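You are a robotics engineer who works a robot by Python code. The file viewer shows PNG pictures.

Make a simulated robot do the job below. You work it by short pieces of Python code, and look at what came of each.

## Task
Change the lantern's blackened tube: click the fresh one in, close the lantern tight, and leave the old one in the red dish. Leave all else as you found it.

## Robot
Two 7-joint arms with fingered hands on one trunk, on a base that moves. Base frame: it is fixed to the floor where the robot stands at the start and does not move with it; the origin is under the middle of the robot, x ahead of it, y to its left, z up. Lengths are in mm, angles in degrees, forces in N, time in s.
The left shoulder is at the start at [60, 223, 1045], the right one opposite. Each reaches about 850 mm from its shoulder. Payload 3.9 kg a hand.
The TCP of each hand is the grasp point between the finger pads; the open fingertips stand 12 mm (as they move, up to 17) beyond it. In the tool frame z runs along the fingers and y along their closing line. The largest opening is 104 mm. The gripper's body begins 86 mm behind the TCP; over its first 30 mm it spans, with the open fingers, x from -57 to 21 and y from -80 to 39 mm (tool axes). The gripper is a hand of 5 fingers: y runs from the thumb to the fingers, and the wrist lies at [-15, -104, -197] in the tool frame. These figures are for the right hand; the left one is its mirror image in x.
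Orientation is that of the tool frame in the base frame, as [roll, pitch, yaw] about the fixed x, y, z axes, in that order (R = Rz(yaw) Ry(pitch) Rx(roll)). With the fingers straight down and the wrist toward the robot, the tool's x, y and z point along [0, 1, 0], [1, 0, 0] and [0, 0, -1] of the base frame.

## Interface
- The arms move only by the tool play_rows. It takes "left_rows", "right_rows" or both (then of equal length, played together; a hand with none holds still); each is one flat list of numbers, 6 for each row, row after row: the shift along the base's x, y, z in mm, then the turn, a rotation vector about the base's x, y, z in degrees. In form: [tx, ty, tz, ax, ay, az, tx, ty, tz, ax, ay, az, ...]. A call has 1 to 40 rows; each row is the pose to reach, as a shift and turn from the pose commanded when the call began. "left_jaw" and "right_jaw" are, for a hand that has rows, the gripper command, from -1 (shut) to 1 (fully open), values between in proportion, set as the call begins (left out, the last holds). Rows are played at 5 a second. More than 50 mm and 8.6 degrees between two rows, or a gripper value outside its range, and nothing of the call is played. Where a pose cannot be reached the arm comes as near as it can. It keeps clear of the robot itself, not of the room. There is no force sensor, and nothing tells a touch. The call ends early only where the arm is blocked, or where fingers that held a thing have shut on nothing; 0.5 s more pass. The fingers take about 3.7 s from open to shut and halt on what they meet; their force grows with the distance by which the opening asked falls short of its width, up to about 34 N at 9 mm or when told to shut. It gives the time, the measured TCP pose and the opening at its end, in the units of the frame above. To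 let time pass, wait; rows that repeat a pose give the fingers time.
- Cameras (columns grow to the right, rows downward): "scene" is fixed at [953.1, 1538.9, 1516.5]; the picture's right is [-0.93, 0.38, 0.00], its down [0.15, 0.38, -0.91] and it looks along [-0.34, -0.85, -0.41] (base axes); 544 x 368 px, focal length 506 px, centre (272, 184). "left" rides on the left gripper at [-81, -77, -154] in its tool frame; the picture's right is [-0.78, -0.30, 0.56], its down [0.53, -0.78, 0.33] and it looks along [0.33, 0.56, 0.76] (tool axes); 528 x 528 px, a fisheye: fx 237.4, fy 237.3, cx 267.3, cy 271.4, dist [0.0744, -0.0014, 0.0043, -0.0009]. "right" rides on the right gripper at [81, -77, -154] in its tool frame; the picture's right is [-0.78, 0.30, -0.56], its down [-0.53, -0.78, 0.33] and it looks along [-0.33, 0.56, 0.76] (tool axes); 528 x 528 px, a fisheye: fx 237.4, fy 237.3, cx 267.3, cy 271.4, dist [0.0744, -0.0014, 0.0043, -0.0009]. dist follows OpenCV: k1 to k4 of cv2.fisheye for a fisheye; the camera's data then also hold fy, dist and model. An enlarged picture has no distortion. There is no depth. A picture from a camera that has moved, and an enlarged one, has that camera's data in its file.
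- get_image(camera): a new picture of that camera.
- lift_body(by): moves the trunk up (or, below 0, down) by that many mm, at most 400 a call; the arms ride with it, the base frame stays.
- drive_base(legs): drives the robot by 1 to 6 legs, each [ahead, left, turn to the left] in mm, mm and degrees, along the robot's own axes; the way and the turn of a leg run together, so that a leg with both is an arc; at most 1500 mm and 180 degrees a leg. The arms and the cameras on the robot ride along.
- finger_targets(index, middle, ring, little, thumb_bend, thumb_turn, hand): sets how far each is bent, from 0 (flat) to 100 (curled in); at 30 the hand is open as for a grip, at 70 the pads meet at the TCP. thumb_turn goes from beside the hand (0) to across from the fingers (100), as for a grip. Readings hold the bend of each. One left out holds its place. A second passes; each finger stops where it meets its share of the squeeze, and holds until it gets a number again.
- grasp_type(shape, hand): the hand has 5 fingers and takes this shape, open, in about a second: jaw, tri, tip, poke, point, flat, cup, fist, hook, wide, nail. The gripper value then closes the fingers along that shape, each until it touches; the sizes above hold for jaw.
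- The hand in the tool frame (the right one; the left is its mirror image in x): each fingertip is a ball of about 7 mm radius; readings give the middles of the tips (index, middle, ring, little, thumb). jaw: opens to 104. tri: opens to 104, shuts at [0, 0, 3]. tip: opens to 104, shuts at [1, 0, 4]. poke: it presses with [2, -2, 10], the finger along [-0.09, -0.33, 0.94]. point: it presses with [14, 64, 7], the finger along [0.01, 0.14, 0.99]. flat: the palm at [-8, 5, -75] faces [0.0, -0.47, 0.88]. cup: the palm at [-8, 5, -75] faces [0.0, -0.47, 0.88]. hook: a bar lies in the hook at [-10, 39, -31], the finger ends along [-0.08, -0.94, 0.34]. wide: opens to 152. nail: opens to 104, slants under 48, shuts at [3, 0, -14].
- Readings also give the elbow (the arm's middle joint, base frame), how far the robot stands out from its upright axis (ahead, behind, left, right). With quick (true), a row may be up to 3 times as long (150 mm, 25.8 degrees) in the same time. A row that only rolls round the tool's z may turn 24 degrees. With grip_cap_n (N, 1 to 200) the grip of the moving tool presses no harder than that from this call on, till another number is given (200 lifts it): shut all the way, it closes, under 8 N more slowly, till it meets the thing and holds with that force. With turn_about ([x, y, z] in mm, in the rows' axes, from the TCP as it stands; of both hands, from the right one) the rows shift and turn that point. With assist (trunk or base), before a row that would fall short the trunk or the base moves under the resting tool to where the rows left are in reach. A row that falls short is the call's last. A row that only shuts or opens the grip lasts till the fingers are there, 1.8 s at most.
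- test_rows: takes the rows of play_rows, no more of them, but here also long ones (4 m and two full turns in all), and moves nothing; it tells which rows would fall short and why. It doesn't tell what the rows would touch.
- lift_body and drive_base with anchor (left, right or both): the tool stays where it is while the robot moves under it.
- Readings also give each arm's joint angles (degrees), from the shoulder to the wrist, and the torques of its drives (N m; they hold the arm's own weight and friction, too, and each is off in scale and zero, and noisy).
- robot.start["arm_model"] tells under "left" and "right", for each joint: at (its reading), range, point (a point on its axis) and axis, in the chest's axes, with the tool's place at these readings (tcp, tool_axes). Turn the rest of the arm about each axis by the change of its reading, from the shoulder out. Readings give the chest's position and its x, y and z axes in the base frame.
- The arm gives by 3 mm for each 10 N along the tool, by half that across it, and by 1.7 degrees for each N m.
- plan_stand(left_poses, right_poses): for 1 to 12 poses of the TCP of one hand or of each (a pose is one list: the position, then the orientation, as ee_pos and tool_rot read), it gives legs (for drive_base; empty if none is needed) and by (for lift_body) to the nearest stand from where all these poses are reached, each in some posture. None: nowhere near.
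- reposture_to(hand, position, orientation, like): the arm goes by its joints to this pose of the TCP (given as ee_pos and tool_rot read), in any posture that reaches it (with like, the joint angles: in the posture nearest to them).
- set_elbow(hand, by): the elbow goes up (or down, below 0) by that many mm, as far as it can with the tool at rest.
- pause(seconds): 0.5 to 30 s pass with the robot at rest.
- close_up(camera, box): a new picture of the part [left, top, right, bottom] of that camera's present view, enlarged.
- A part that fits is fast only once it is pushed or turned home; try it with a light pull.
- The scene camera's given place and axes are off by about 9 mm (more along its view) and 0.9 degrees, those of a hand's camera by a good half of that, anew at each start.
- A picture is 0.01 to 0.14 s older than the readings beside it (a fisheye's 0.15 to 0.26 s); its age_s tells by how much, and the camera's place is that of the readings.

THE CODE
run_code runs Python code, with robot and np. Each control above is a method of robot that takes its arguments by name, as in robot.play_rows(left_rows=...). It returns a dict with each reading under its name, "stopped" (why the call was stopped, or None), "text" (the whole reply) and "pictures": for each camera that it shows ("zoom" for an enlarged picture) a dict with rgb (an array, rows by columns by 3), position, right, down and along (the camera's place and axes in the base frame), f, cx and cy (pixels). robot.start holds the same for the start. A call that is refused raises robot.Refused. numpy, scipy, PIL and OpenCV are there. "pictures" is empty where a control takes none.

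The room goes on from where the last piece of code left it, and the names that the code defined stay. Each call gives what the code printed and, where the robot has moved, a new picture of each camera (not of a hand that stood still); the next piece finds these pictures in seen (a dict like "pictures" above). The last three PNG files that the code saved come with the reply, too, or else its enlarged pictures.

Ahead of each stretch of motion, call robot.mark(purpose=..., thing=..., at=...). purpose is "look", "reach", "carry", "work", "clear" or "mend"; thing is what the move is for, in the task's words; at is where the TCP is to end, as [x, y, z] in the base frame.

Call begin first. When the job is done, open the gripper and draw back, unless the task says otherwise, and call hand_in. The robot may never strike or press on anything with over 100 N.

Request:
begin()

```text
The code runs in /workdir/runs/start0.
time: 0.0
left_ee_pos: [308.7, 406.7, 1104.5]
left_tool_rot: [-180.0, 0.0, 90.0]
left_width: 103.7
left_shape: jaw
left_bend: [30.0, 30.0, 30.0, 30.0, 30.0, 97.0]
left_fingertips: [[-6.6, 58.4, 3.0], [11.3, 58.5, 3.9], [27.5, 59.7, 0.0], [43.5, 56.5, -18.6], [0.0, -59.2, 1.9]]
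left_joint angles: [58.7, 123.5, -11.0, 119.2, 120.3, -76.9, 18.9]
left_joint torques: [1.08, 9.74, 7.18, -4.42, -0.22, 1.03, 0.18]
left_elbow: [-59.7, 498.2, 1179.5]
right_ee_pos: [429.4, 84.8, 1189.4]
right_tool_rot: [-179.8, 0.1, 89.9]
right_width: 103.9
right_shape: jaw
right_bend: [30.0, 30.0, 30.0, 30.0, 30.0, 97.0]
right_fingertips: [[6.3, 58.1, 3.3], [-10.6, 58.7, 4.1], [-27.9, 59.3, 0.4], [-43.1, 56.5, -18.6], [0.1, -58.9, 1.6]]
right_joint angles: [141.8, 1.2, -75.0, 76.2, -88.8, 105.8, -104.2]
right_joint torques: [8.61, 1.98, 2.81, -3.02, -0.89, -0.34, 0.06]
right_elbow: [301.1, -211.7, 1266.8]
trunk travel left (down, up): [-170.0, 221.0]
robot x, y, heading: [0.7, 3.2, 0.1]
stands out: [504.0, 426.0, 577.0, 280.0]
chest position: [20.0, 3.0, 1051.9]
chest axes: [[0.9848, -0.0004, -0.1739], [0.0, 1.0, -0.0022], [0.1739, 0.0022, 0.9848]]
at 0 s; pictures: scene, right, left
```

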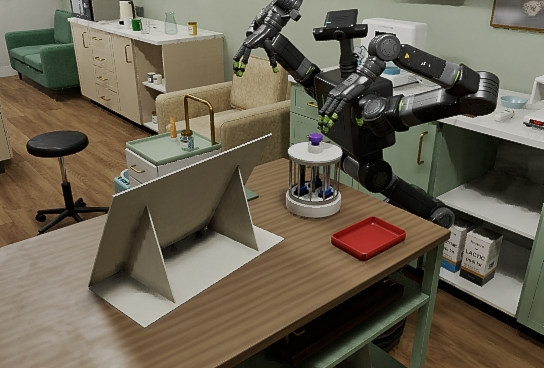

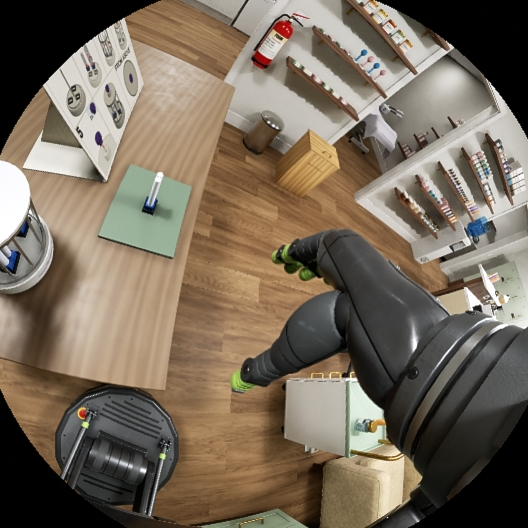

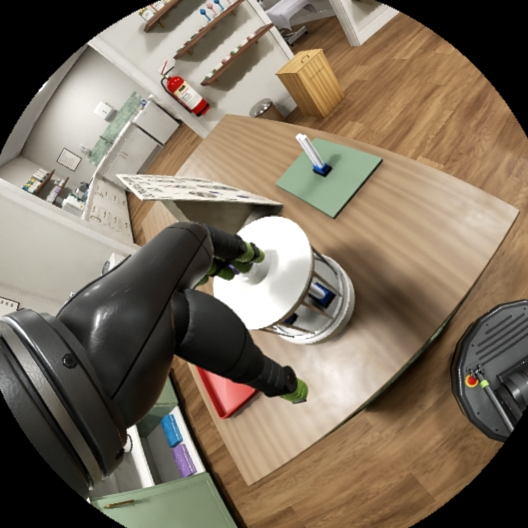

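```python
from PIL import Image
import json
S=robot.start
print(S.keys())
for c,p in S['pictures'].items():
    print(c,{k:v for k,v in p.items() if k!='rgb'})
print(S['arm_model'])
z1=robot.close_up(camera='scene',box=[265,120,365,225])
z2=robot.close_up(camera='right',box=[20,10,170,190])
z3=robot.close_up(camera='left',box=[200,200,370,360])
for z in (z1,z2,z3):
    p=z['pictures']['zoom']; print(p['rgb'].shape,{k:v for k,v in p.items() if k!='rgb'})
```

```text
dict_keys(['stopped', 'text', 'time', 'left_ee_pos', 'left_tool_rot', 'left_width', 'left_shape', 'left_bend', 'left_fingertips', 'left_joint angles', 'left_joint torques', 'left_elbow', 'right_ee_pos', 'right_tool_rot', 'right_width', 'right_shape', 'right_bend', 'right_fingertips', 'right_joint angles', 'right_joint torques', 'right_elbow', 'trunk travel left (down, up)', 'robot x, y, heading', 'stands out', 'chest position', 'chest axes', 'pictures', 'arm_model'])
scene {'position': array([ 953.1, 1538.9, 1516.5]), 'right': array([-0.9267,  0.3757,  0.    ]), 'down': array([ 0.1539,  0.3796, -0.9123]), 'along': array([-0.3427, -0.8454, -0.4096]), 'f': 505.5, 'cx': 272.0, 'cy': 184.0, 'age_s': 0.036}
right {'position': array([ 350.1,  166.6, 1344.5]), 'right': array([ 0.2968, -0.7755,  0.5573]), 'down': array([-0.7778, -0.5349, -0.33  ]), 'along': array([ 0.554 , -0.3355, -0.7619]), 'f': 237.4, 'cx': 267.3, 'cy': 271.4, 'fy': 237.3, 'dist': array([ 0.0744, -0.0014,  0.0043, -0.0009]), 'model': 'fisheye', 'age_s': 0.203}
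left {'position': array([ 230.9,  324.1, 1259.4]), 'right': array([-0.2939, -0.7767, -0.5571]), 'down': array([-0.777 ,  0.5335, -0.334 ]), 'along': array([ 0.5567,  0.3347, -0.7604]), 'f': 237.4, 'cx': 267.3, 'cy': 271.4, 'fy': 237.3, 'dist': array([ 0.0744, -0.0014,  0.0043, -0.0009]), 'model': 'fisheye', 'age_s': 0.169}
{'left': {'at': [58.71, 123.47, -10.99, 119.24, 120.26, -76.95, 18.87], 'range': [[-66.0, 170.0], [-23.0, 147.0], [-147.0, 147.0], [2.0, 144.0], [-164.0, 164.0], [-115.0, 115.0], [-172.0, 172.0]], 'point': [[39.6, 151.2, 0.9], [39.6, 220.7, 1.1], [-6.8, 302.6, 29.4], [-102.1, 495.8, 110.6], [-27.2, 480.7, 173.3], [136.0, 415.6, 280.1], [176.3, 415.8, 242.6]], 'axis': [[0.0004, -1.0, -0.0022], [0.5192, -0.0017, 0.8547], [0.4717, -0.8333, -0.2882], [0.6006, 0.5429, -0.5869], [-0.7937, 0.3165, -0.5194], [-0.2196, -0.9455, -0.2406], [-0.7319, -0.0034, 0.6814]], 'slides': [False, False, False, False, False, False, False], 'tcp': [273.3, 401.5, 104.0], 'tool_axes': [[-0.0009, 1.0, 0.0041], [0.9847, 0.0002, 0.1744], [0.1744, 0.0042, -0.9847]]}, 'right': {'at': [141.78, 1.18, -74.95, 76.18, -88.8, 105.77, -104.17], 'range': [[-66.0, 170.0], [-23.0, 147.0], [-147.0, 147.0], [2.0, 144.0], [-164.0, 164.0], [-115.0, 115.0], [-172.0, 172.0]], 'point': [[39.7, -155.9, 0.2], [39.7, -225.4, 0.1], [100.5, -227.5, 77.3], [238.4, -213.3, 261.0], [247.6, -128.1, 310.3], [239.6, 63.5, 384.5], [279.8, 63.6, 347.0]], 'axis': [[0.0004, -1.0, -0.0022], [0.7858, 0.0017, -0.6184], [0.6183, -0.022, 0.7856], [-0.7621, -0.2611, 0.5925], [-0.0388, 0.9318, 0.3608], [-0.6621, 0.2464, -0.7077], [0.7308, 0.0031, -0.6826]], 'slides': [False, False, False, False, False, False, False], 'tcp': [376.6, 79.2, 208.3], 'tool_axes': [[-0.0011, 1.0, 0.0034], [0.985, 0.0005, 0.1728], [0.1728, 0.0035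, -0.985]]}}
(368, 544, 3) {'position': array([ 953.1, 1538.9, 1516.5]), 'right': array([-0.9267,  0.3757,  0.    ]), 'down': array([ 0.1539,  0.3796, -0.9123]), 'along': array([-0.3427, -0.8454, -0.4096]), 'f': 1771.8, 'cx': 121.3, 'cy': 224.3, 'age_s': 0.036}
(528, 528, 3) {'position': array([ 350.1,  166.6, 1344.5]), 'right': array([ 0.2968, -0.7755,  0.5573]), 'down': array([-0.7778, -0.5349, -0.33  ]), 'along': array([ 0.554 , -0.3355, -0.7619]), 'f': 297.7, 'cx': 638.1, 'cy': 638.1, 'age_s': 0.203}
(528, 528, 3) {'position': array([ 230.9,  324.1, 1259.4]), 'right': array([-0.2939, -0.7767, -0.5571]), 'down': array([-0.777 ,  0.5335, -0.334 ]), 'along': array([ 0.5567,  0.3347, -0.7604]), 'f': 682.3, 'cx': 205.2, 'cy': 235.2, 'age_s': 0.169}
at 0 s; pictures: 002_zoom.png, 003_zoom.png, 004_zoom.png
```

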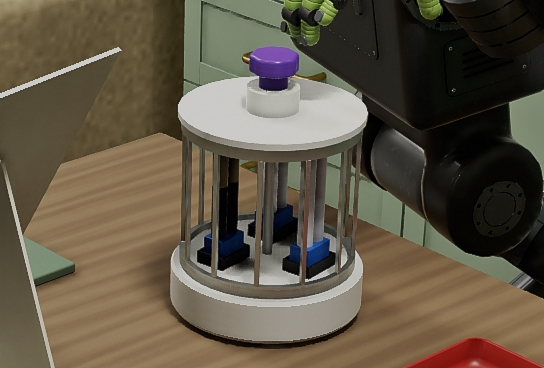

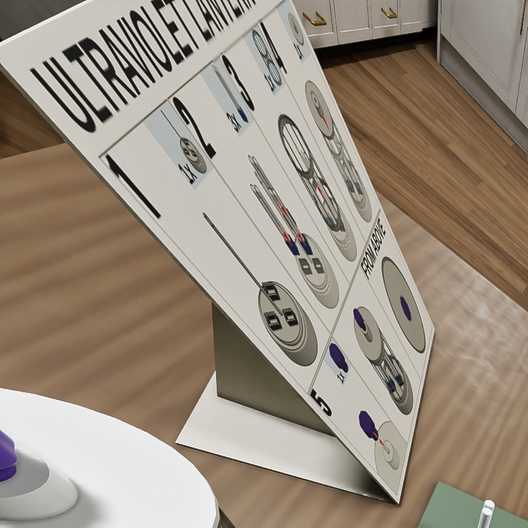

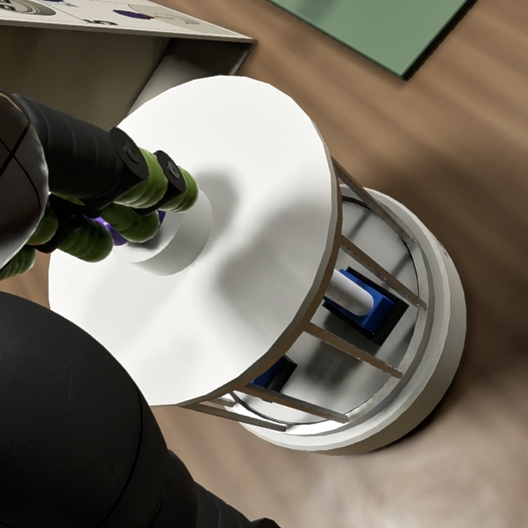

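```python
import cv2
from scipy.spatial.transform import Rotation as Rot
def ray(p,u,v):
    x=(u-p['cx'])/p['f']; y=(v-p['cy'])/p.get('fy',p['f'])
    if p.get('model')=='fisheye':
        td=np.hypot(x,y); th=td; k=p['dist']
        for i in range(30):
            f=th*(1+k[0]*th**2+k[1]*th**4+k[2]*th**6+k[3]*th**8)-td
            df=1+3*k[0]*th**2+5*k[1]*th**4+7*k[2]*th**6+9*k[3]*th**8
            th-=f/df
        s=np.sin(th)/td if td>1e-9 else 1
        d=np.array([x*s,y*s,np.cos(th)])
    else:
        d=np.array([x,y,1.0])
    d=d[0]*np.array(p['right'])+d[1]*np.array(p['down'])+d[2]*np.array(p['along'])
    return np.array(p['position'],float), d/np.linalg.norm(d)
def proj(p,X):
    X=np.asarray(X,float); d=X-np.array(p['position'])
    x=d@np.array(p['right']); y=d@np.array(p['down']); z=d@np.array(p['along'])
    if p.get('model')=='fisheye':
        r=np.hypot(x,y); th=np.arctan2(r,z); k=p['dist']
        td=th*(1+k[0]*th**2+k[1]*th**4+k[2]*th**6+k[3]*th**8)
        r=np.maximum(r,1e-9)
        return np.stack([p['cx']+p['f']*td*x/r,p['cy']+p['fy']*td*y/r],-1)
    return np.stack([p['cx']+p['f']*x/z,p['cy']+p['f']*y/z],-1)
def onz(p,u,v,z):
    o,d=ray(p,u,v); return o+d*(z-o[2])/d[2]
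def tri(obs):
    A=np.zeros((3,3)); b=np.zeros(3); rs=[]
    for p,u,v in obs:
        o,d=ray(p,u,v); M=np.eye(3)-np.outer(d,d); A+=M; b+=M@o; rs.append((o,d))
    X=np.linalg.solve(A,b)
    return X,[np.linalg.norm(np.cross(X-o,d)) for o,d in rs]
def zoom(cam,box):
    return robot.close_up(camera=cam,box=[int(b) for b in box])['pictures']['zoom']
def save(im,name,s=1):
    if isinstance(im,dict): im=im['rgb']
    im=np.asarray(im).astype(np.uint8)
    if s!=1: im=cv2.resize(im,None,fx=s,fy=s,interpolation=cv2.INTER_CUBIC)
    Image.fromarray(im).save(name)
np.set_printoptions(precision=1,suppress=True)
P0=S['pictures']
Z1,Z2,Z3=[z['pictures']['zoom'] for z in (z1,z2,z3)]
# table corners, mat corners
print('table corner right', tri([(P0['right'],164,389),(P0['left'],518,209),(P0['scene'],284,158)]))
print('table corner left', tri([(P0['left'],248,484),(P0['scene'],450,232)]))
print('mat', tri([(P0['right'],99,236),(P0['left'],334,216),(Z1,75,264)]))
print('mat', tri([(P0['right'],173,257),(P0['left'],382,158)]))
print('mat', tri([(P0['right'],130,165),(P0['left'],276,183)]))
print('tube base', tri([(P0['right'],150,208),(P0['left'],323,170)]))
print('tube top', tri([(P0['right'],160,174),(P0['left'],301,136)]))
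print('knob', tri([(Z1,274,57),(Z3,135,222)]))
print('board tl',tri([(P0['left'],117,175),(Z1,119,48)]))
print('board bl',tri([(P0['left'],282,205),(Z2,398,503),(P0['scene'],284,238)]))
a=zoom('right',[55,50,130,130]); b=zoom('right',[75,105,135,180]); c=zoom('right',[75,15,150,95])
```

```text
table corner right (array([328.3,  75. , 901.6]), [np.float64(11.990386239919271), np.float64(6.267364664531009), np.float64(11.87179809730742)])
table corner left (array([125.3, 679.3, 885.7]), [np.float64(2.7381209716530184), np.float64(2.7381209716528554)])
mat (array([509.8, 318.2, 902. ]), [np.float64(9.100865646127183), np.float64(2.8258888907100124), np.float64(10.71503528686136)])
mat (array([563.9, 172.7, 903.9]), [np.float64(4.5362809024496675), np.float64(4.536280902449626)])
mat (array([698.9, 379.7, 899.9]), [np.float64(1.5552641967759278), np.float64(1.5552641967758971)])
tube base (array([635.1, 275.3, 899.5]), [np.float64(1.0782105829383553), np.float64(1.0782105829384216)])
tube top (array([ 637.7,  277.2, 1002.8]), [np.float64(3.6062223853516877), np.float64(3.6062223853517743)])
knob (array([ 377.4,  421.9, 1090.6]), [np.float64(0.5407978948059791), np.float64(0.540797894806071)])
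board tl (array([ 563.1,  533.6, 1180.9]), [np.float64(28.0828791946633), np.float64(28.082879194663324)])
board bl (array([574.4, 420.4, 888.1]), [np.float64(51.039395201209416), np.float64(64.07393973954831), np.float64(113.20244581827902)])
at 0 s; pictures: 005_zoom.png, 006_zoom.png, 007_zoom.png
```

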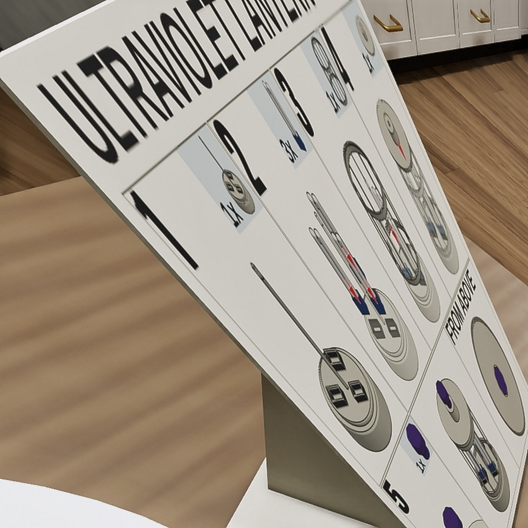

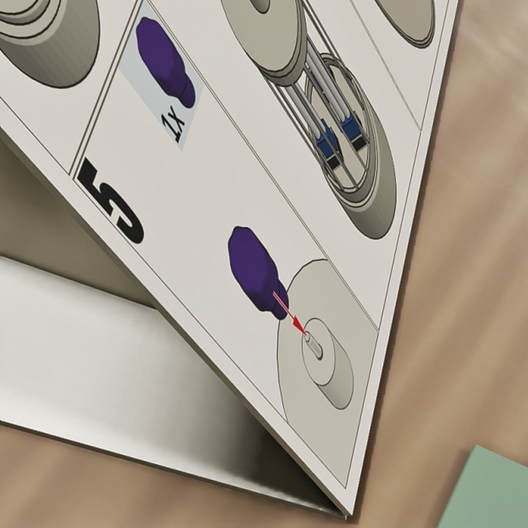

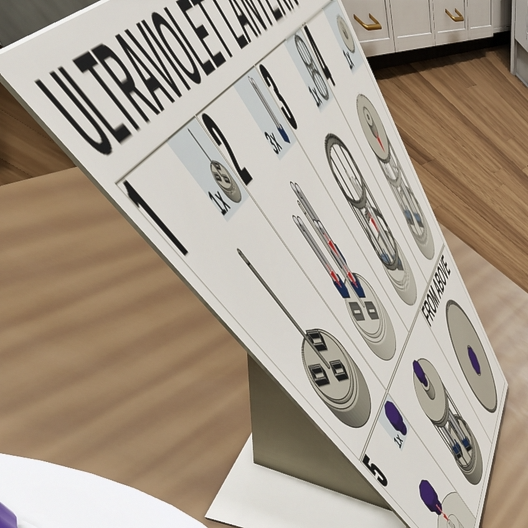

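```python
# homography from board plane to Z2 pixel coords
src=np.float32([[0,0],[0,1],[1,1],[1,0]])
# top right from the fisheye
o,d=ray(P0['right'],114,-2)
dst=np.float32([[0,42],[398,503],[435,331],[272,-38]])
H=cv2.getPerspectiveTransform(src,dst)
W,Hh=1600,1050
uu,vv=np.meshgrid(np.linspace(0,1,W),np.linspace(0,1,Hh))
pts=cv2.perspectiveTransform(np.stack([uu,vv],-1).astype(np.float32),H)
D=((pts[...,0]-Z2['cx'])/Z2['f'])[...,None]*Z2['right']+((pts[...,1]-Z2['cy'])/Z2['f'])[...,None]*Z2['down']+Z2['along']
X=Z2['position']+D*500
fp=proj(P0['right'],X); print(fp.reshape(-1,2).min(0),fp.reshape(-1,2).max(0))
out=np.zeros((Hh,W,3),np.uint8); best=np.full((Hh,W),-1.0)
for x0 in range(40,140,24):
    for y0 in range(10,175,24):
        m=(fp[...,0]>x0)&(fp[...,0]<x0+30)&(fp[...,1]>y0)&(fp[...,1]<y0+30)
        if m.sum()<200: continue
        try: z=zoom('right',[x0,y0,x0+30,y0+30])
        except Exception as e: print(e); continue
        q=proj(z,X).astype(np.float32)
        sc=np.minimum(np.minimum(q[...,0],527-q[...,0]),np.minimum(q[...,1],527-q[...,1]))
        im=cv2.remap(z['rgb'],q[...,0],q[...,1],cv2.INTER_CUBIC)
        mm=(sc>best)&(sc>0); out[mm]=im[mm]; best[mm]=sc[mm]
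save(out,'board.png')
```

```text
[25.5 -7.7] [143.6 180.9]
at 0 s; pictures: board.png
```

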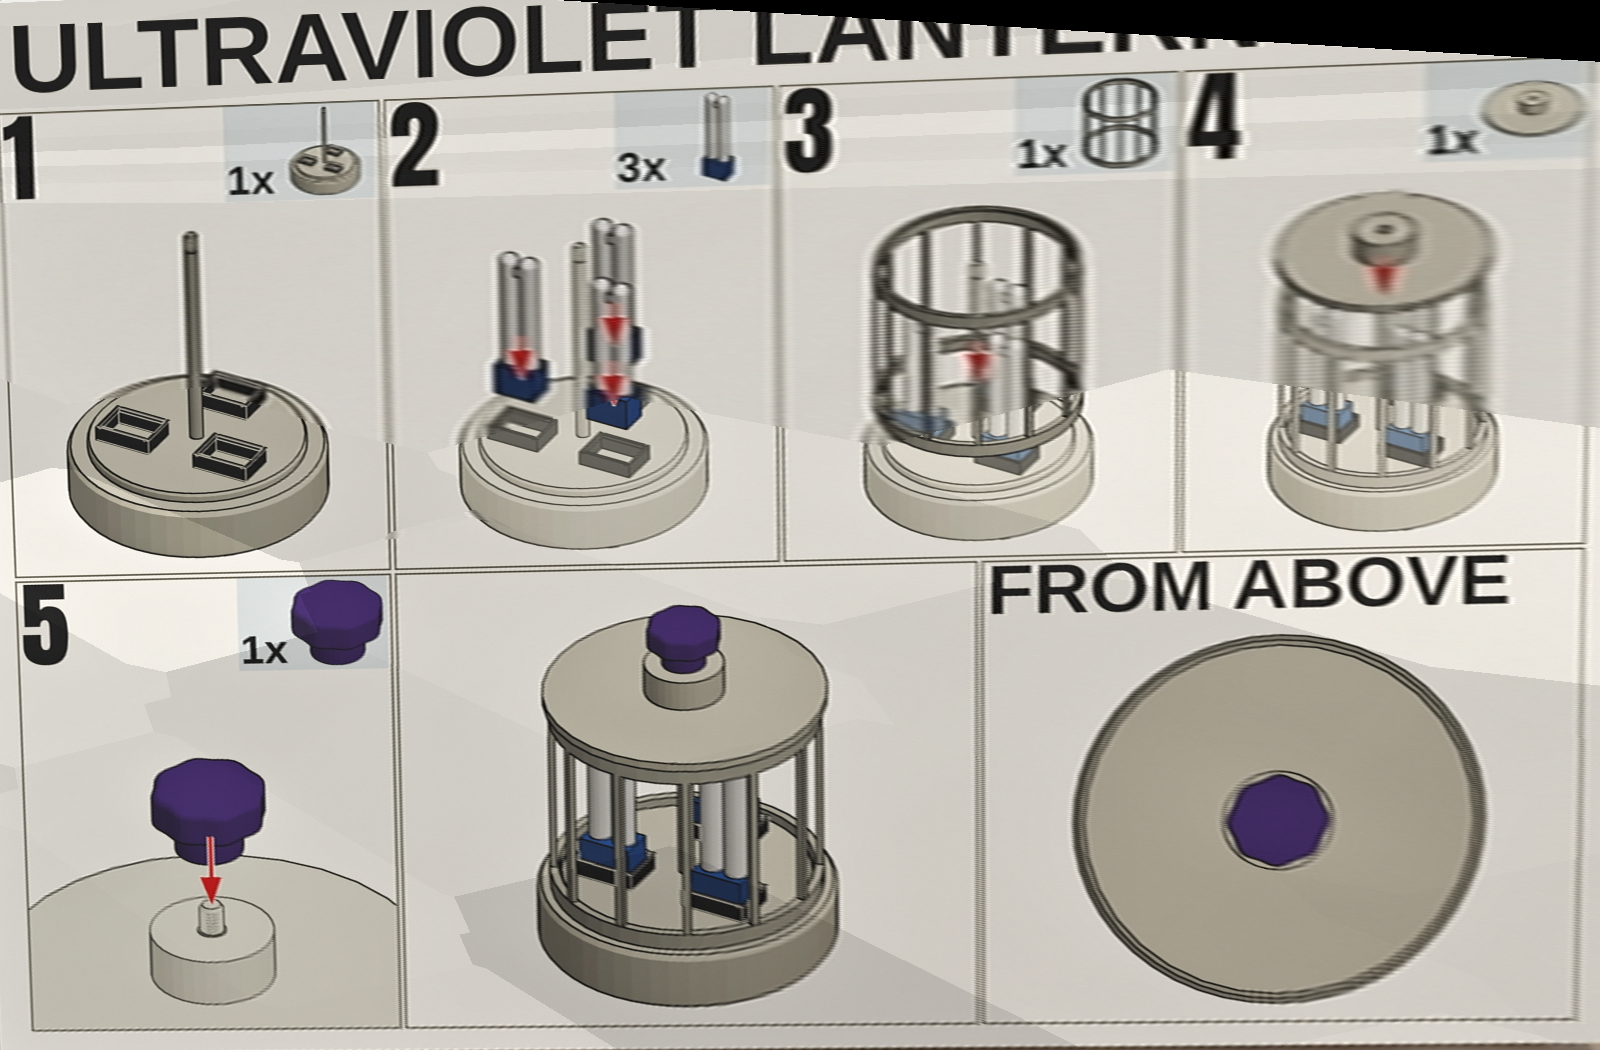

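```python
ZS1=zoom('scene',[280,128,350,176]); ZS2=zoom('scene',[280,172,350,220]); ZR1=zoom('right',[128,166,180,218])
save(ZS1,'a.png',2);save(ZS2,'b.png',2);save(ZR1,'c.png',2)
```

```text
at 0 s; pictures: a.png, b.png, c.png
```

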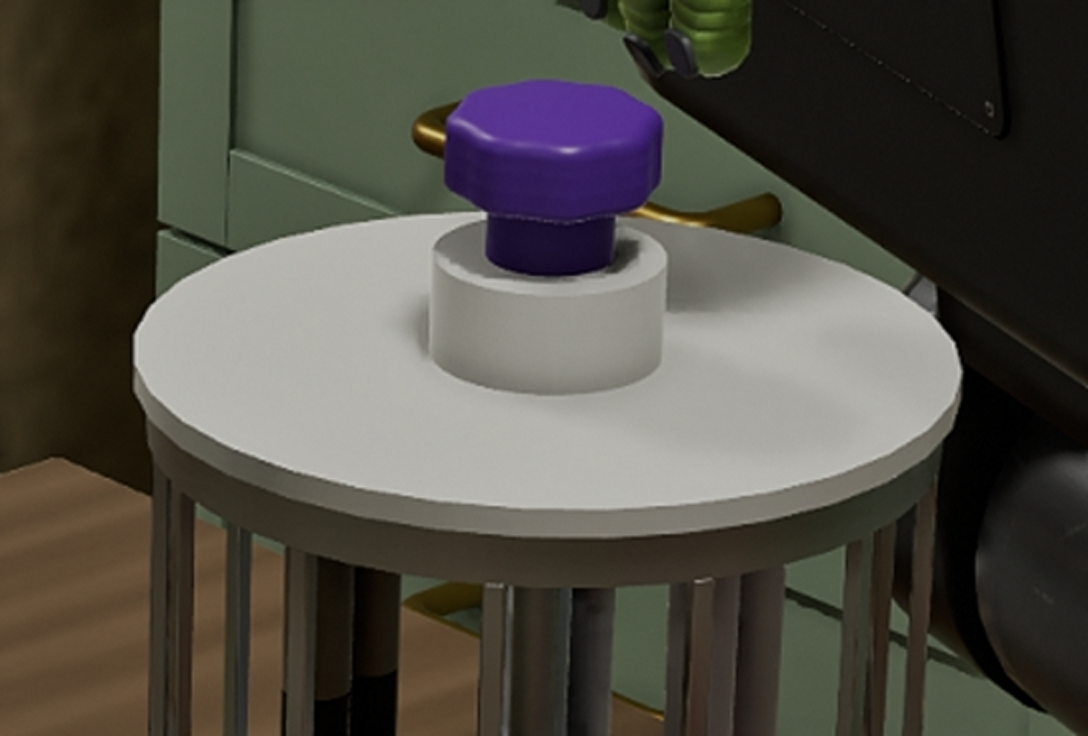

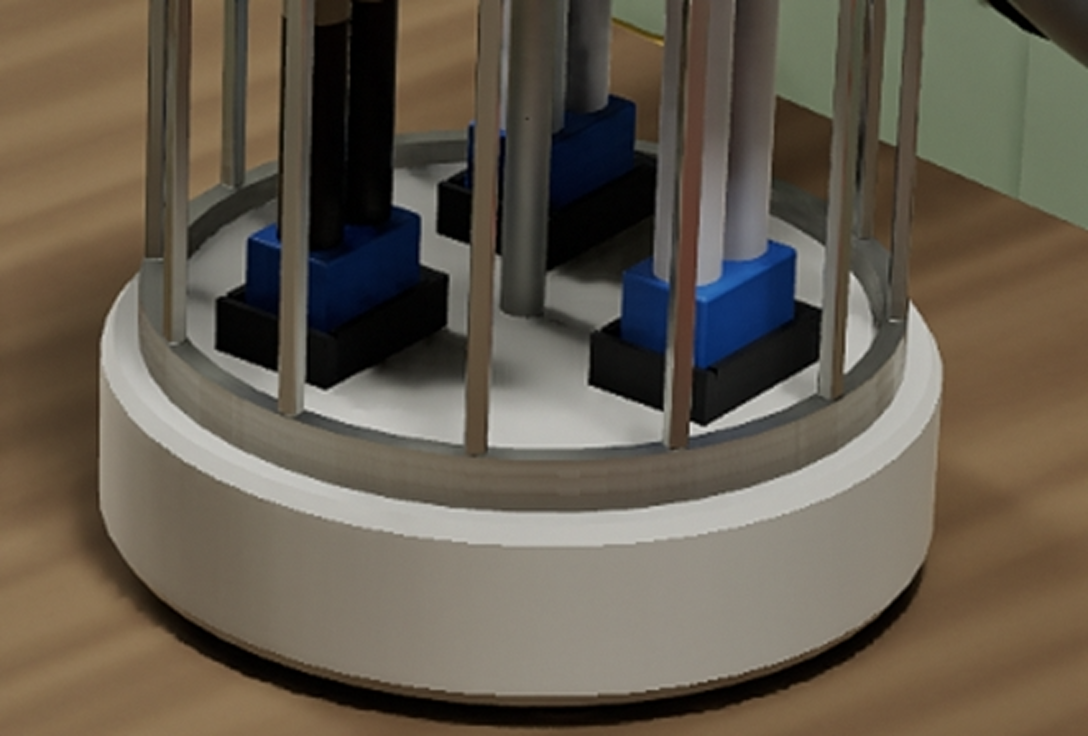

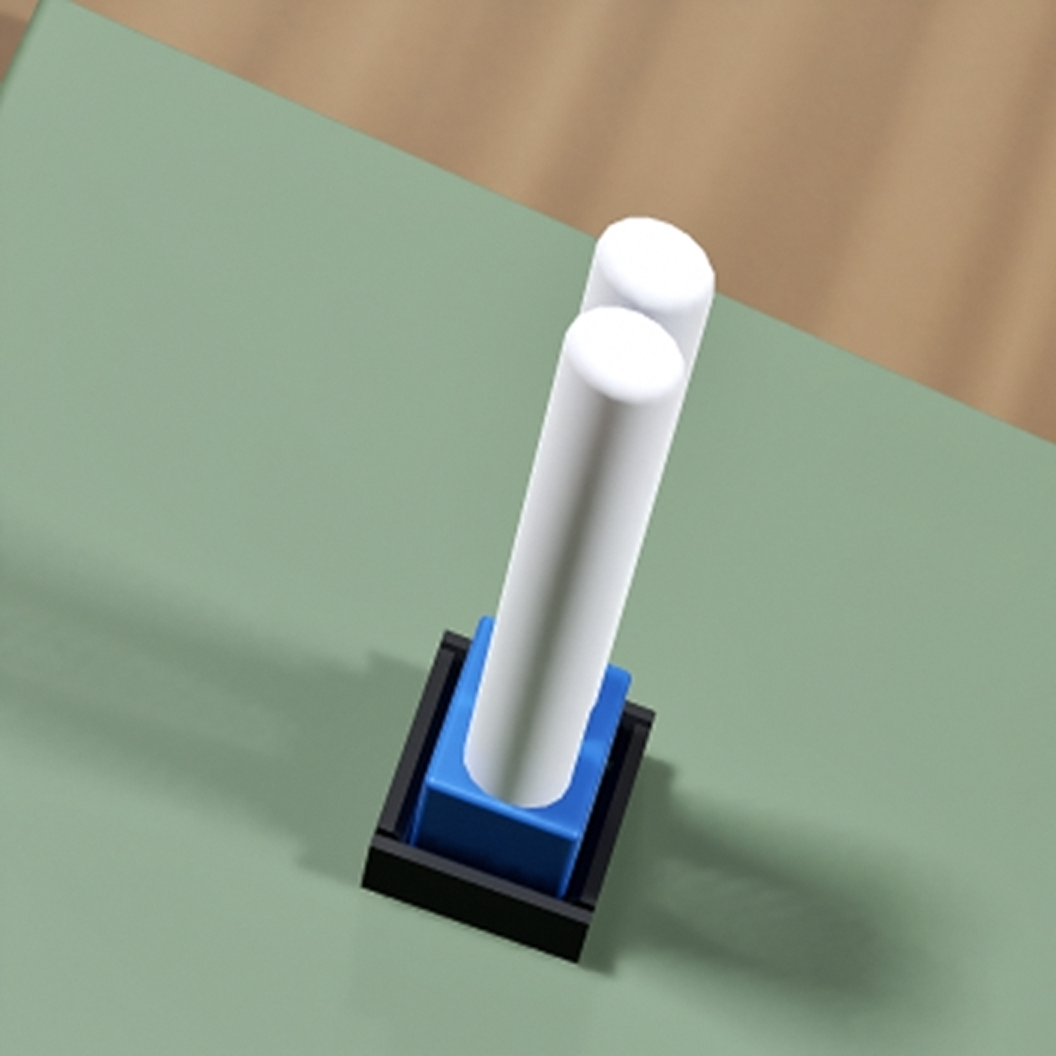

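```python
ZR2=zoom('right',[0,150,110,300]); ZL1=zoom('left',[288,128,340,180]); ZL2=zoom('left',[262,250,362,350])
save(ZR2,'a.png',2);save(ZL1,'b.png',2);save(ZL2,'c.png',2)
```

```text
at 0 s; pictures: a.png, b.png, c.png
```

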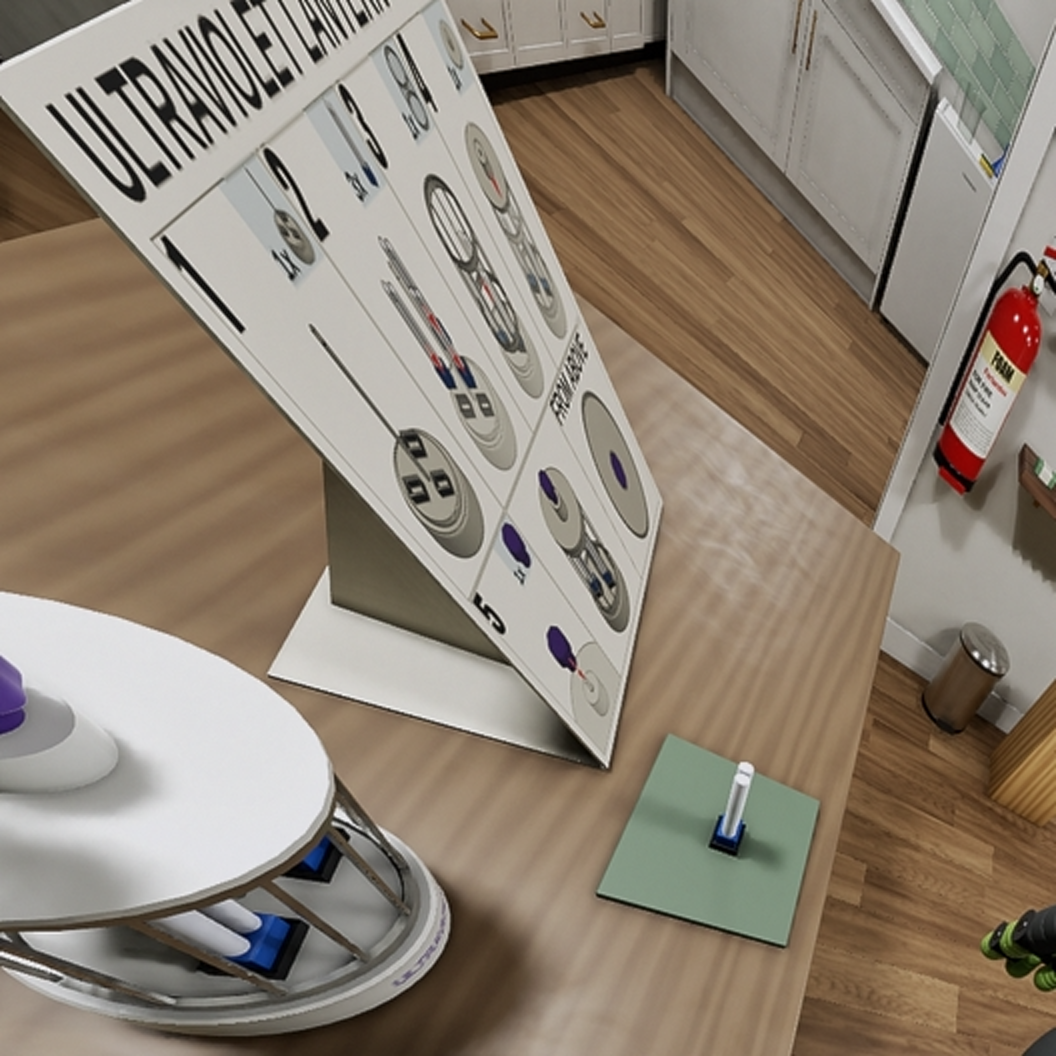

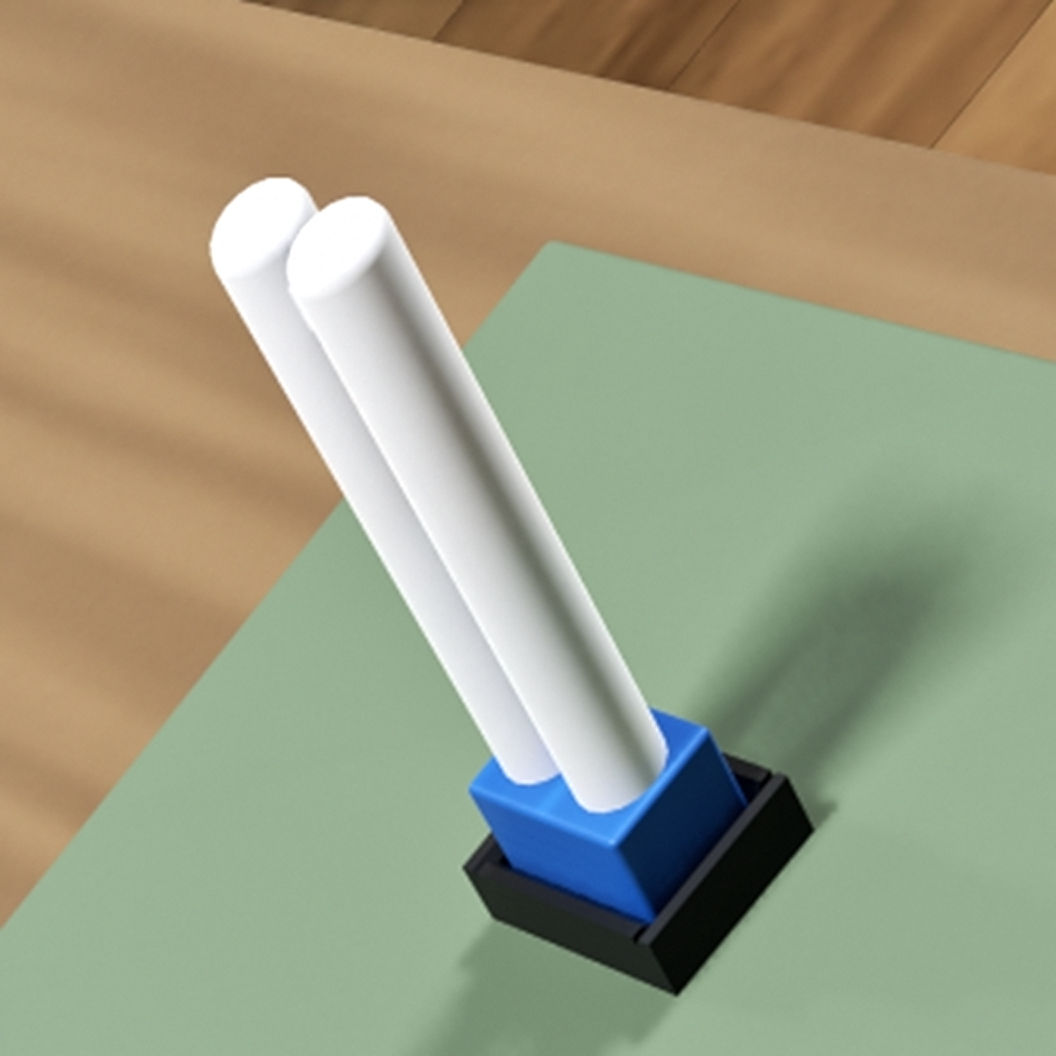

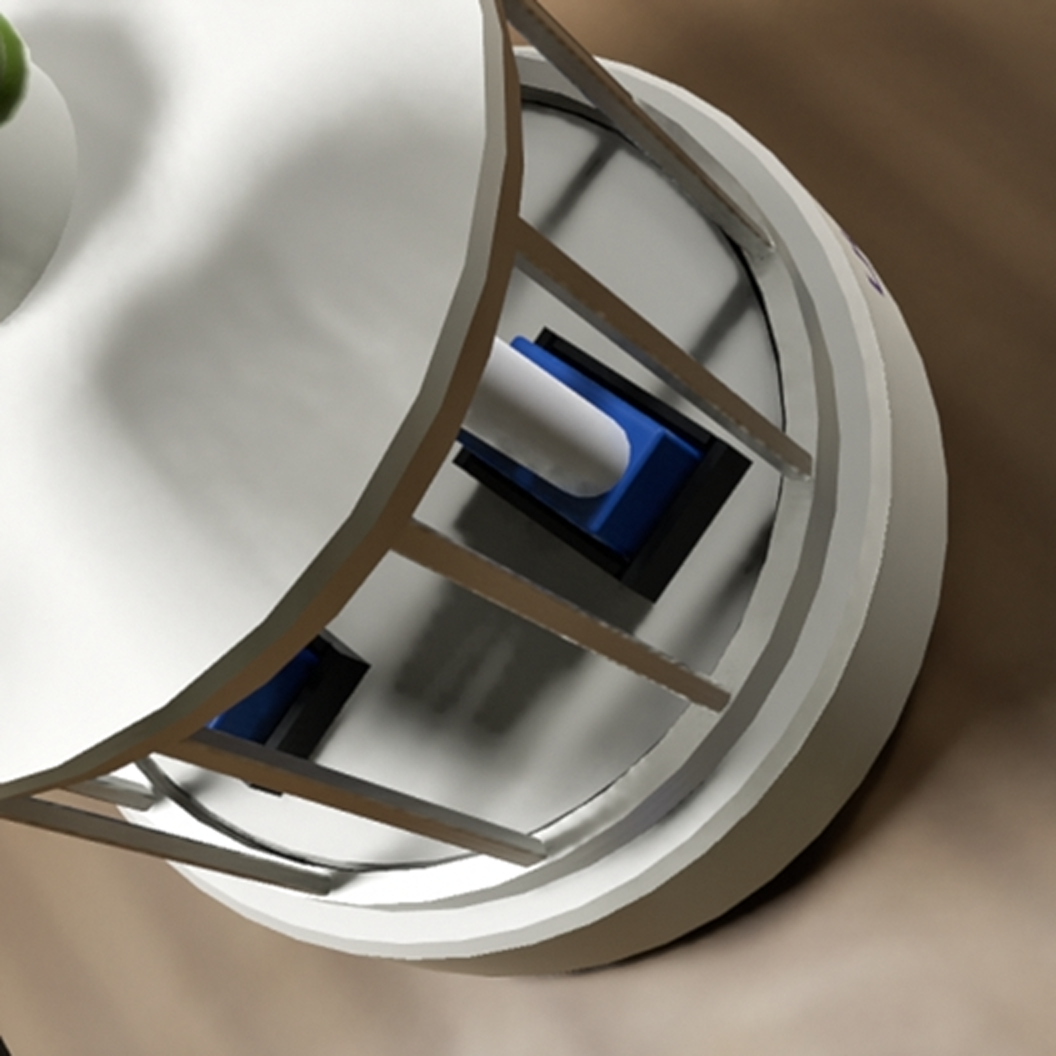

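```python
def tiles(items,name,half=12,cols=4,size=400):
    ims=[];zs=[]
    for cam,u,v in items:
        hw=half*(544/368 if cam=='scene' else 1)
        z=zoom(cam,[u-hw,v-half,u+hw,v+half]); z['cam']=cam
        full=CUR[cam]; o,d=ray(full,u,v); c=proj(z,o+d*500)
        # crop about c
        r=100
        M=np.float32([[size/(2*r),0,-(c[0]-r)*size/(2*r)],[0,size/(2*r),-(c[1]-r)*size/(2*r)]])
        s=size/(2*r)
        M2=M.copy(); M2[:,2]+=0.5*s-0.5
        im=cv2.warpAffine(z['rgb'],M2,(size,size),flags=cv2.INTER_CUBIC)
        i=len(ims); ox=(i%cols)*size; oy=(i//cols)*size
        t=dict(z); t['f']=z['f']*s; t['cx']=z['cx']*s+M[0,2]+ox; t['cy']=z['cy']*s+M[1,2]+oy; t['rgb']=im
        zs.append(t); ims.append(im)
    while len(ims)%cols: ims.append(np.zeros_like(ims[0]))
    big=np.vstack([np.hstack(ims[i:i+cols]) for i in range(0,len(ims),cols)])
    save(big,name); return zs
CUR=dict(P0)
for c in P0: P0[c]['cam']=c
for z,c in ((Z1,'scene'),(Z2,'right'),(Z3,'left'),(ZS1,'scene'),(ZS2,'scene'),(ZR1,'right'),(ZR2,'right'),(ZL1,'left'),(ZL2,'left')): z['cam']=c
T1=tiles([('right',164,389),('left',518,209),('scene',284,158),('left',248,484),
          ('right',99,236),('left',334,216),('scene',259,195),('scene',450,232),
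          ('right',106,181),('left',282,205),('right',24,169),('scene',284,238)],'a.png')
T2=tiles([('right',173,257),('left',382,158),('right',130,165),('left',276,183),
          ('right',191,186),('left',315,138),('right',233,87),('left',226,114),
          ('left',117,175),('scene',271,134),('scene',115,195),('right',144,83)],'b.png')
```

```text
Traceback (most recent call last):
  File "code6", line 23, in <module>
    T1=tiles([('right',164,389),('left',518,209),('scene',284,158),('left',248,484),
  File "code6", line 6, in tiles
    z=zoom(cam,[u-hw,v-half,u+hw,v+half]); z['cam']=cam
  File "code2", line 36, in zoom
    return robot.close_up(camera=cam,box=[int(b) for b in box])['pictures']['zoom']
           ~~~~~~~~~~~~~~^^^^^^^^^^^^^^^^^^^^^^^^^^^^^^^^^^^^^^
Refused: 530 is not a number from 0 to 528
at 0 s; pictures: 043_zoom.png
```

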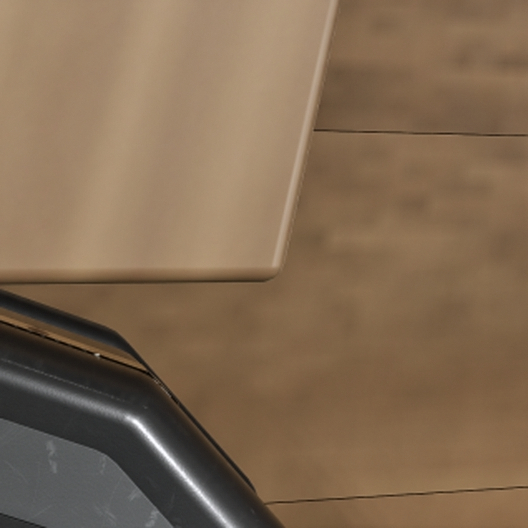

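```python
def zoom(cam,box):
    Wd,Ht=(544,368) if cam=='scene' else (528,528)
    b=[int(np.clip(box[0],0,Wd)),int(np.clip(box[1],0,Ht)),int(np.clip(box[2],0,Wd)),int(np.clip(box[3],0,Ht))]
    z=robot.close_up(camera=cam,box=b)['pictures']['zoom']; z['cam']=cam; return z
T1=tiles([('right',164,389),('left',518,209),('scene',284,158),('left',248,484),
          ('right',99,236),('left',334,216),('scene',259,195),('scene',450,232),
          ('right',106,181),('left',282,205),('right',24,169),('scene',284,238)],'a.png')
T2=tiles([('right',173,257),('left',382,158),('right',130,165),('left',276,183),
          ('right',191,186),('left',315,138),('right',233,87),('left',226,114),
          ('left',117,175),('scene',271,134),('scene',115,195),('right',144,83)],'b.png')
```

```text
at 0 s; pictures: a.png, b.png
```

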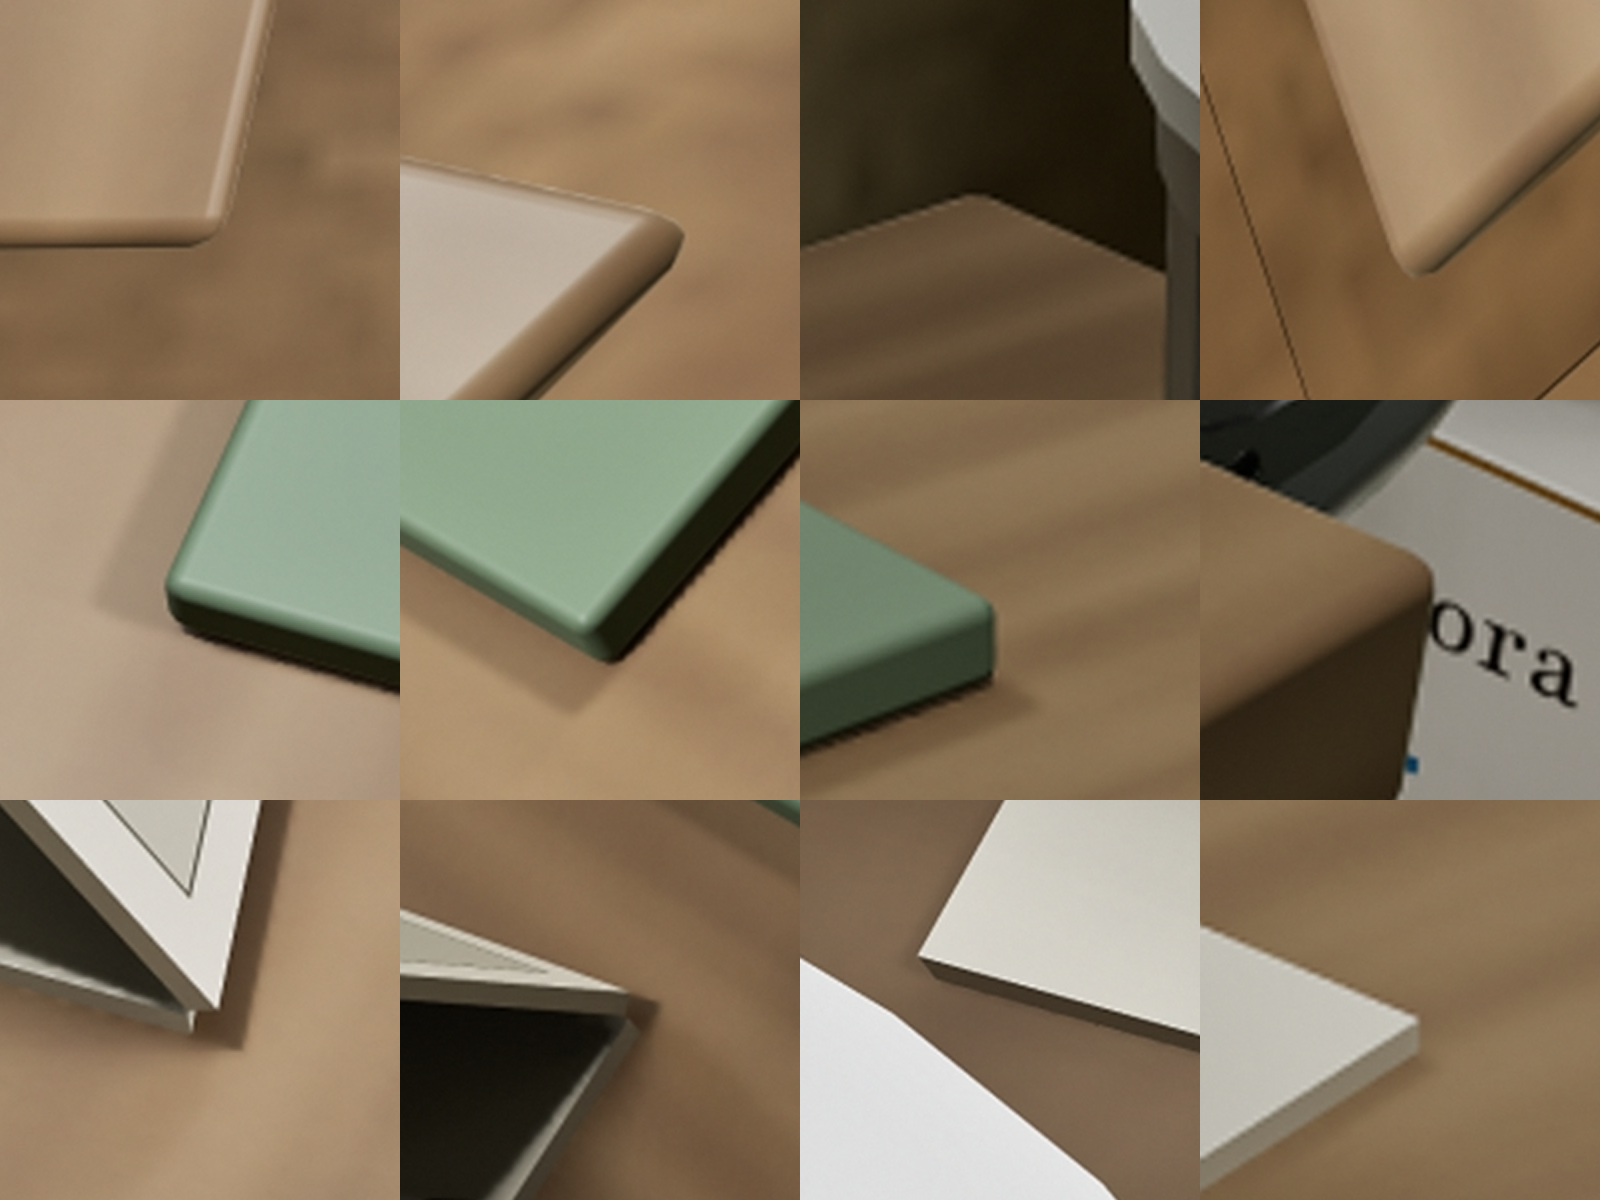

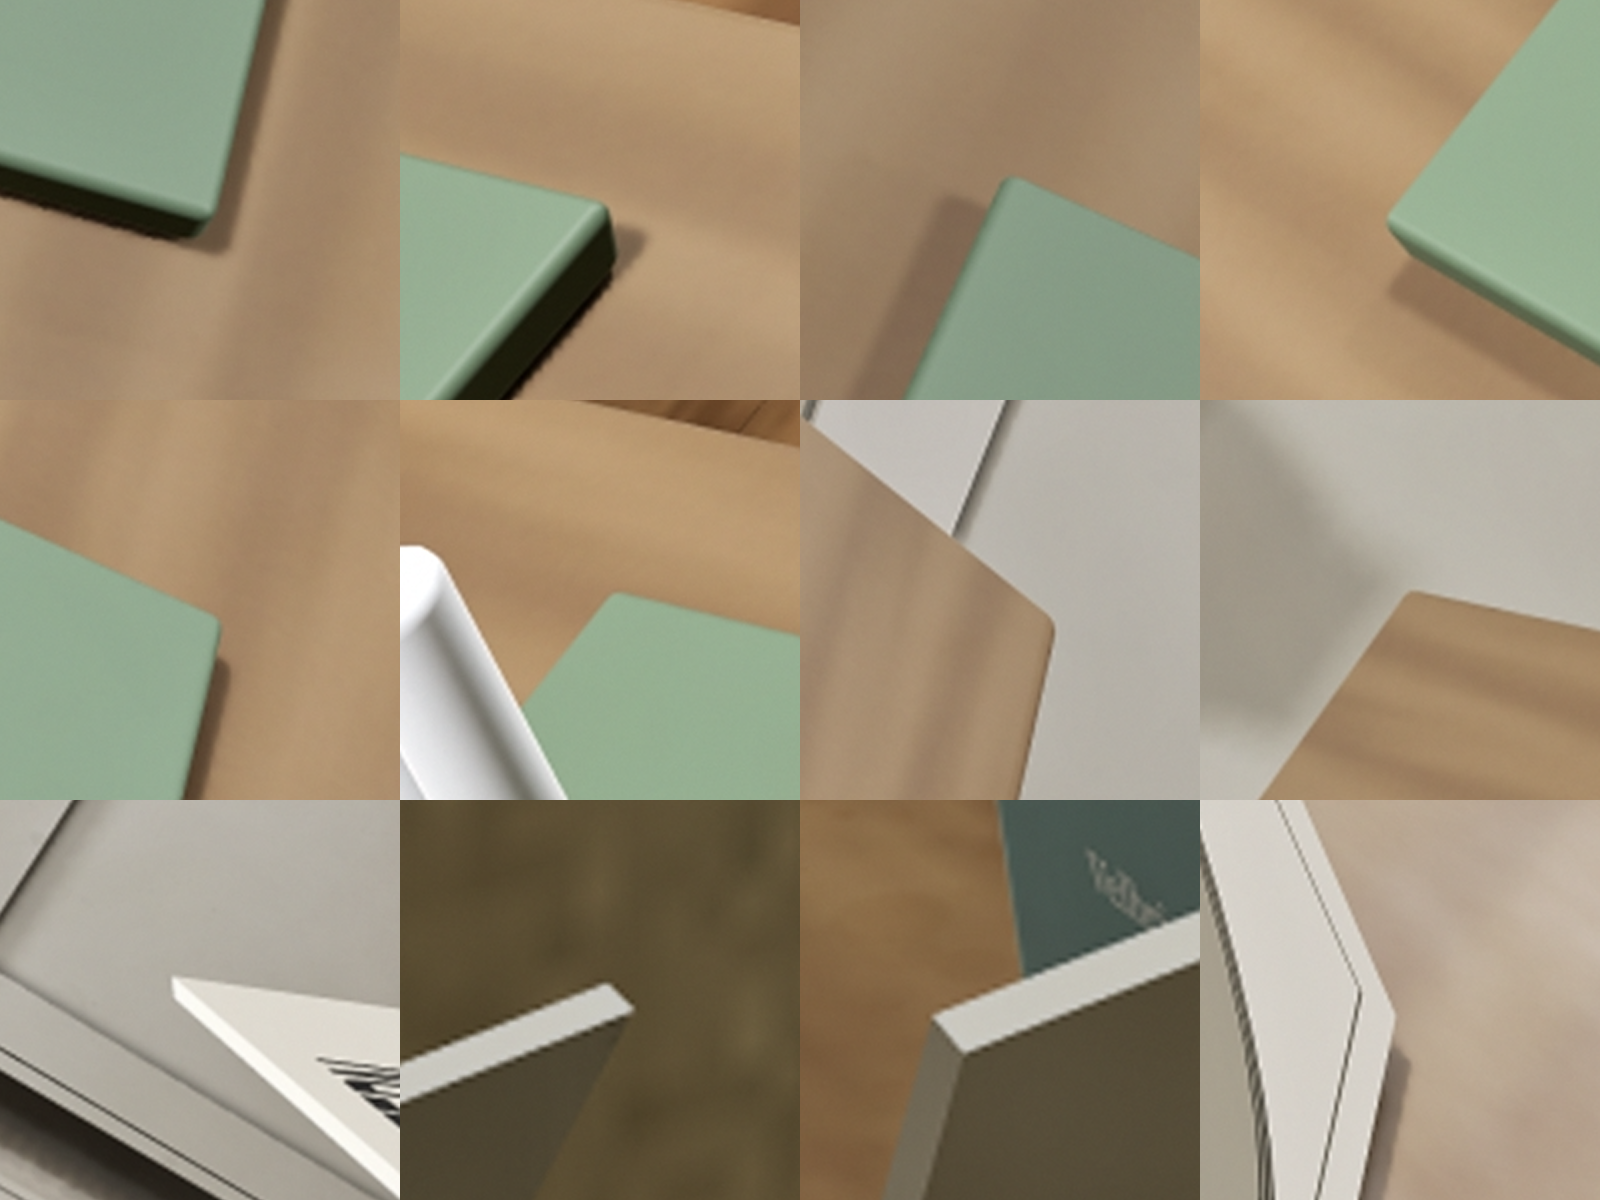

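```python
from scipy.optimize import least_squares
def sc(p,s):
    t=dict(p); t['f']=p['f']*s; t['cx']=p['cx']*s; t['cy']=p['cy']*s; return t
CAL={c:np.zeros(6) for c in ('scene','left','right')}
def corr(p,cal=None):
    cal=(cal or CAL)[p['cam']]
    R=np.stack([p['right'],p['down'],p['along']],1)
    t=dict(p); t['position']=np.array(p['position'])+R@cal[:3]
    R2=R@Rot.from_rotvec(np.radians(cal[3:])).as_matrix()
    t['right'],t['down'],t['along']=R2.T
    return t
OBS=[]  # name, pic, u, v, sigma(mrad)
def ob(n,p,u,v,s=1.0): OBS.append((n,{k:w for k,w in p.items() if k!='rgb'},u,v,s))
ob('tR',T1[0],210,222,2);ob('tR',T1[1],652,217,2);ob('tR',T1[2],976,196,1.5)
ob('tL',T1[3],1410,252,2);ob('tL',T1[7],1405,557,1.5)
ob('m1',T1[4],178,584);ob('m1',T1[5],586,626);ob('m1',T1[6],984,606)
ob('bbl',T1[8],217,1009,.6);ob('bbl',T1[9],627,994,.6)
ob('bin',T1[8],190,895,.6);ob('bin',T1[9],549,972,.8)
ob('bf',T1[10],919,956,.6);ob('bf',T1[11],1418,1019,.6)
ob('m2',T2[0],208,212);ob('m2',T2[1],597,207)
ob('m3',T2[2],1012,181);ob('m3',T2[3],1394,220)
ob('m4',T2[4],216,620);ob('m4',T2[5],617,595)
ob('tF',T2[6],1051,623,1.5);ob('tF',T2[7],1413,593,1.5)
ob('btr',T2[8],172,976,.6);ob('btr',T2[10],932,1017,.6)
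R1=sc(ZR1,2);L1=sc(ZL1,2);S1=sc(ZS1,2);S2=sc(ZS2,2);R2_=sc(ZR2,2);L2=sc(ZL2,2)
ob('h1',R1,362,886,.6);ob('h1',L1,677,996,.6)
ob('h2',R1,578,963,.6);ob('h2',L1,814,829,.6)
ob('h1t',R1,372,844,.6);ob('h1t',L1,650,945,.6)
ob('h2t',R1,590,921,.6);ob('h2t',L1,789,778,.6)
ob('h3t',R1,445,631,.6);ob('h3t',L1,463,867,.6)
ob('f1',R1,428,780,.6);ob('f1',L1,615,847,.6)
ob('f2',R1,580,838,.6);ob('f2',L1,708,731,.6)
ob('f3',R1,483,618,.6);ob('f3',L1,471,790,.6)
ob('ft1',R1,625,354,.6);ob('ft1',L1,339,246,.6)
ob('ft2',R1,655,263,.6);ob('ft2',L1,262,227,.6)
T3=tiles([('left',143,199),('right',42,84),('left',222,417),('scene',404,232)],'a.png')
```

```text
at 0 s; pictures: a.png
```

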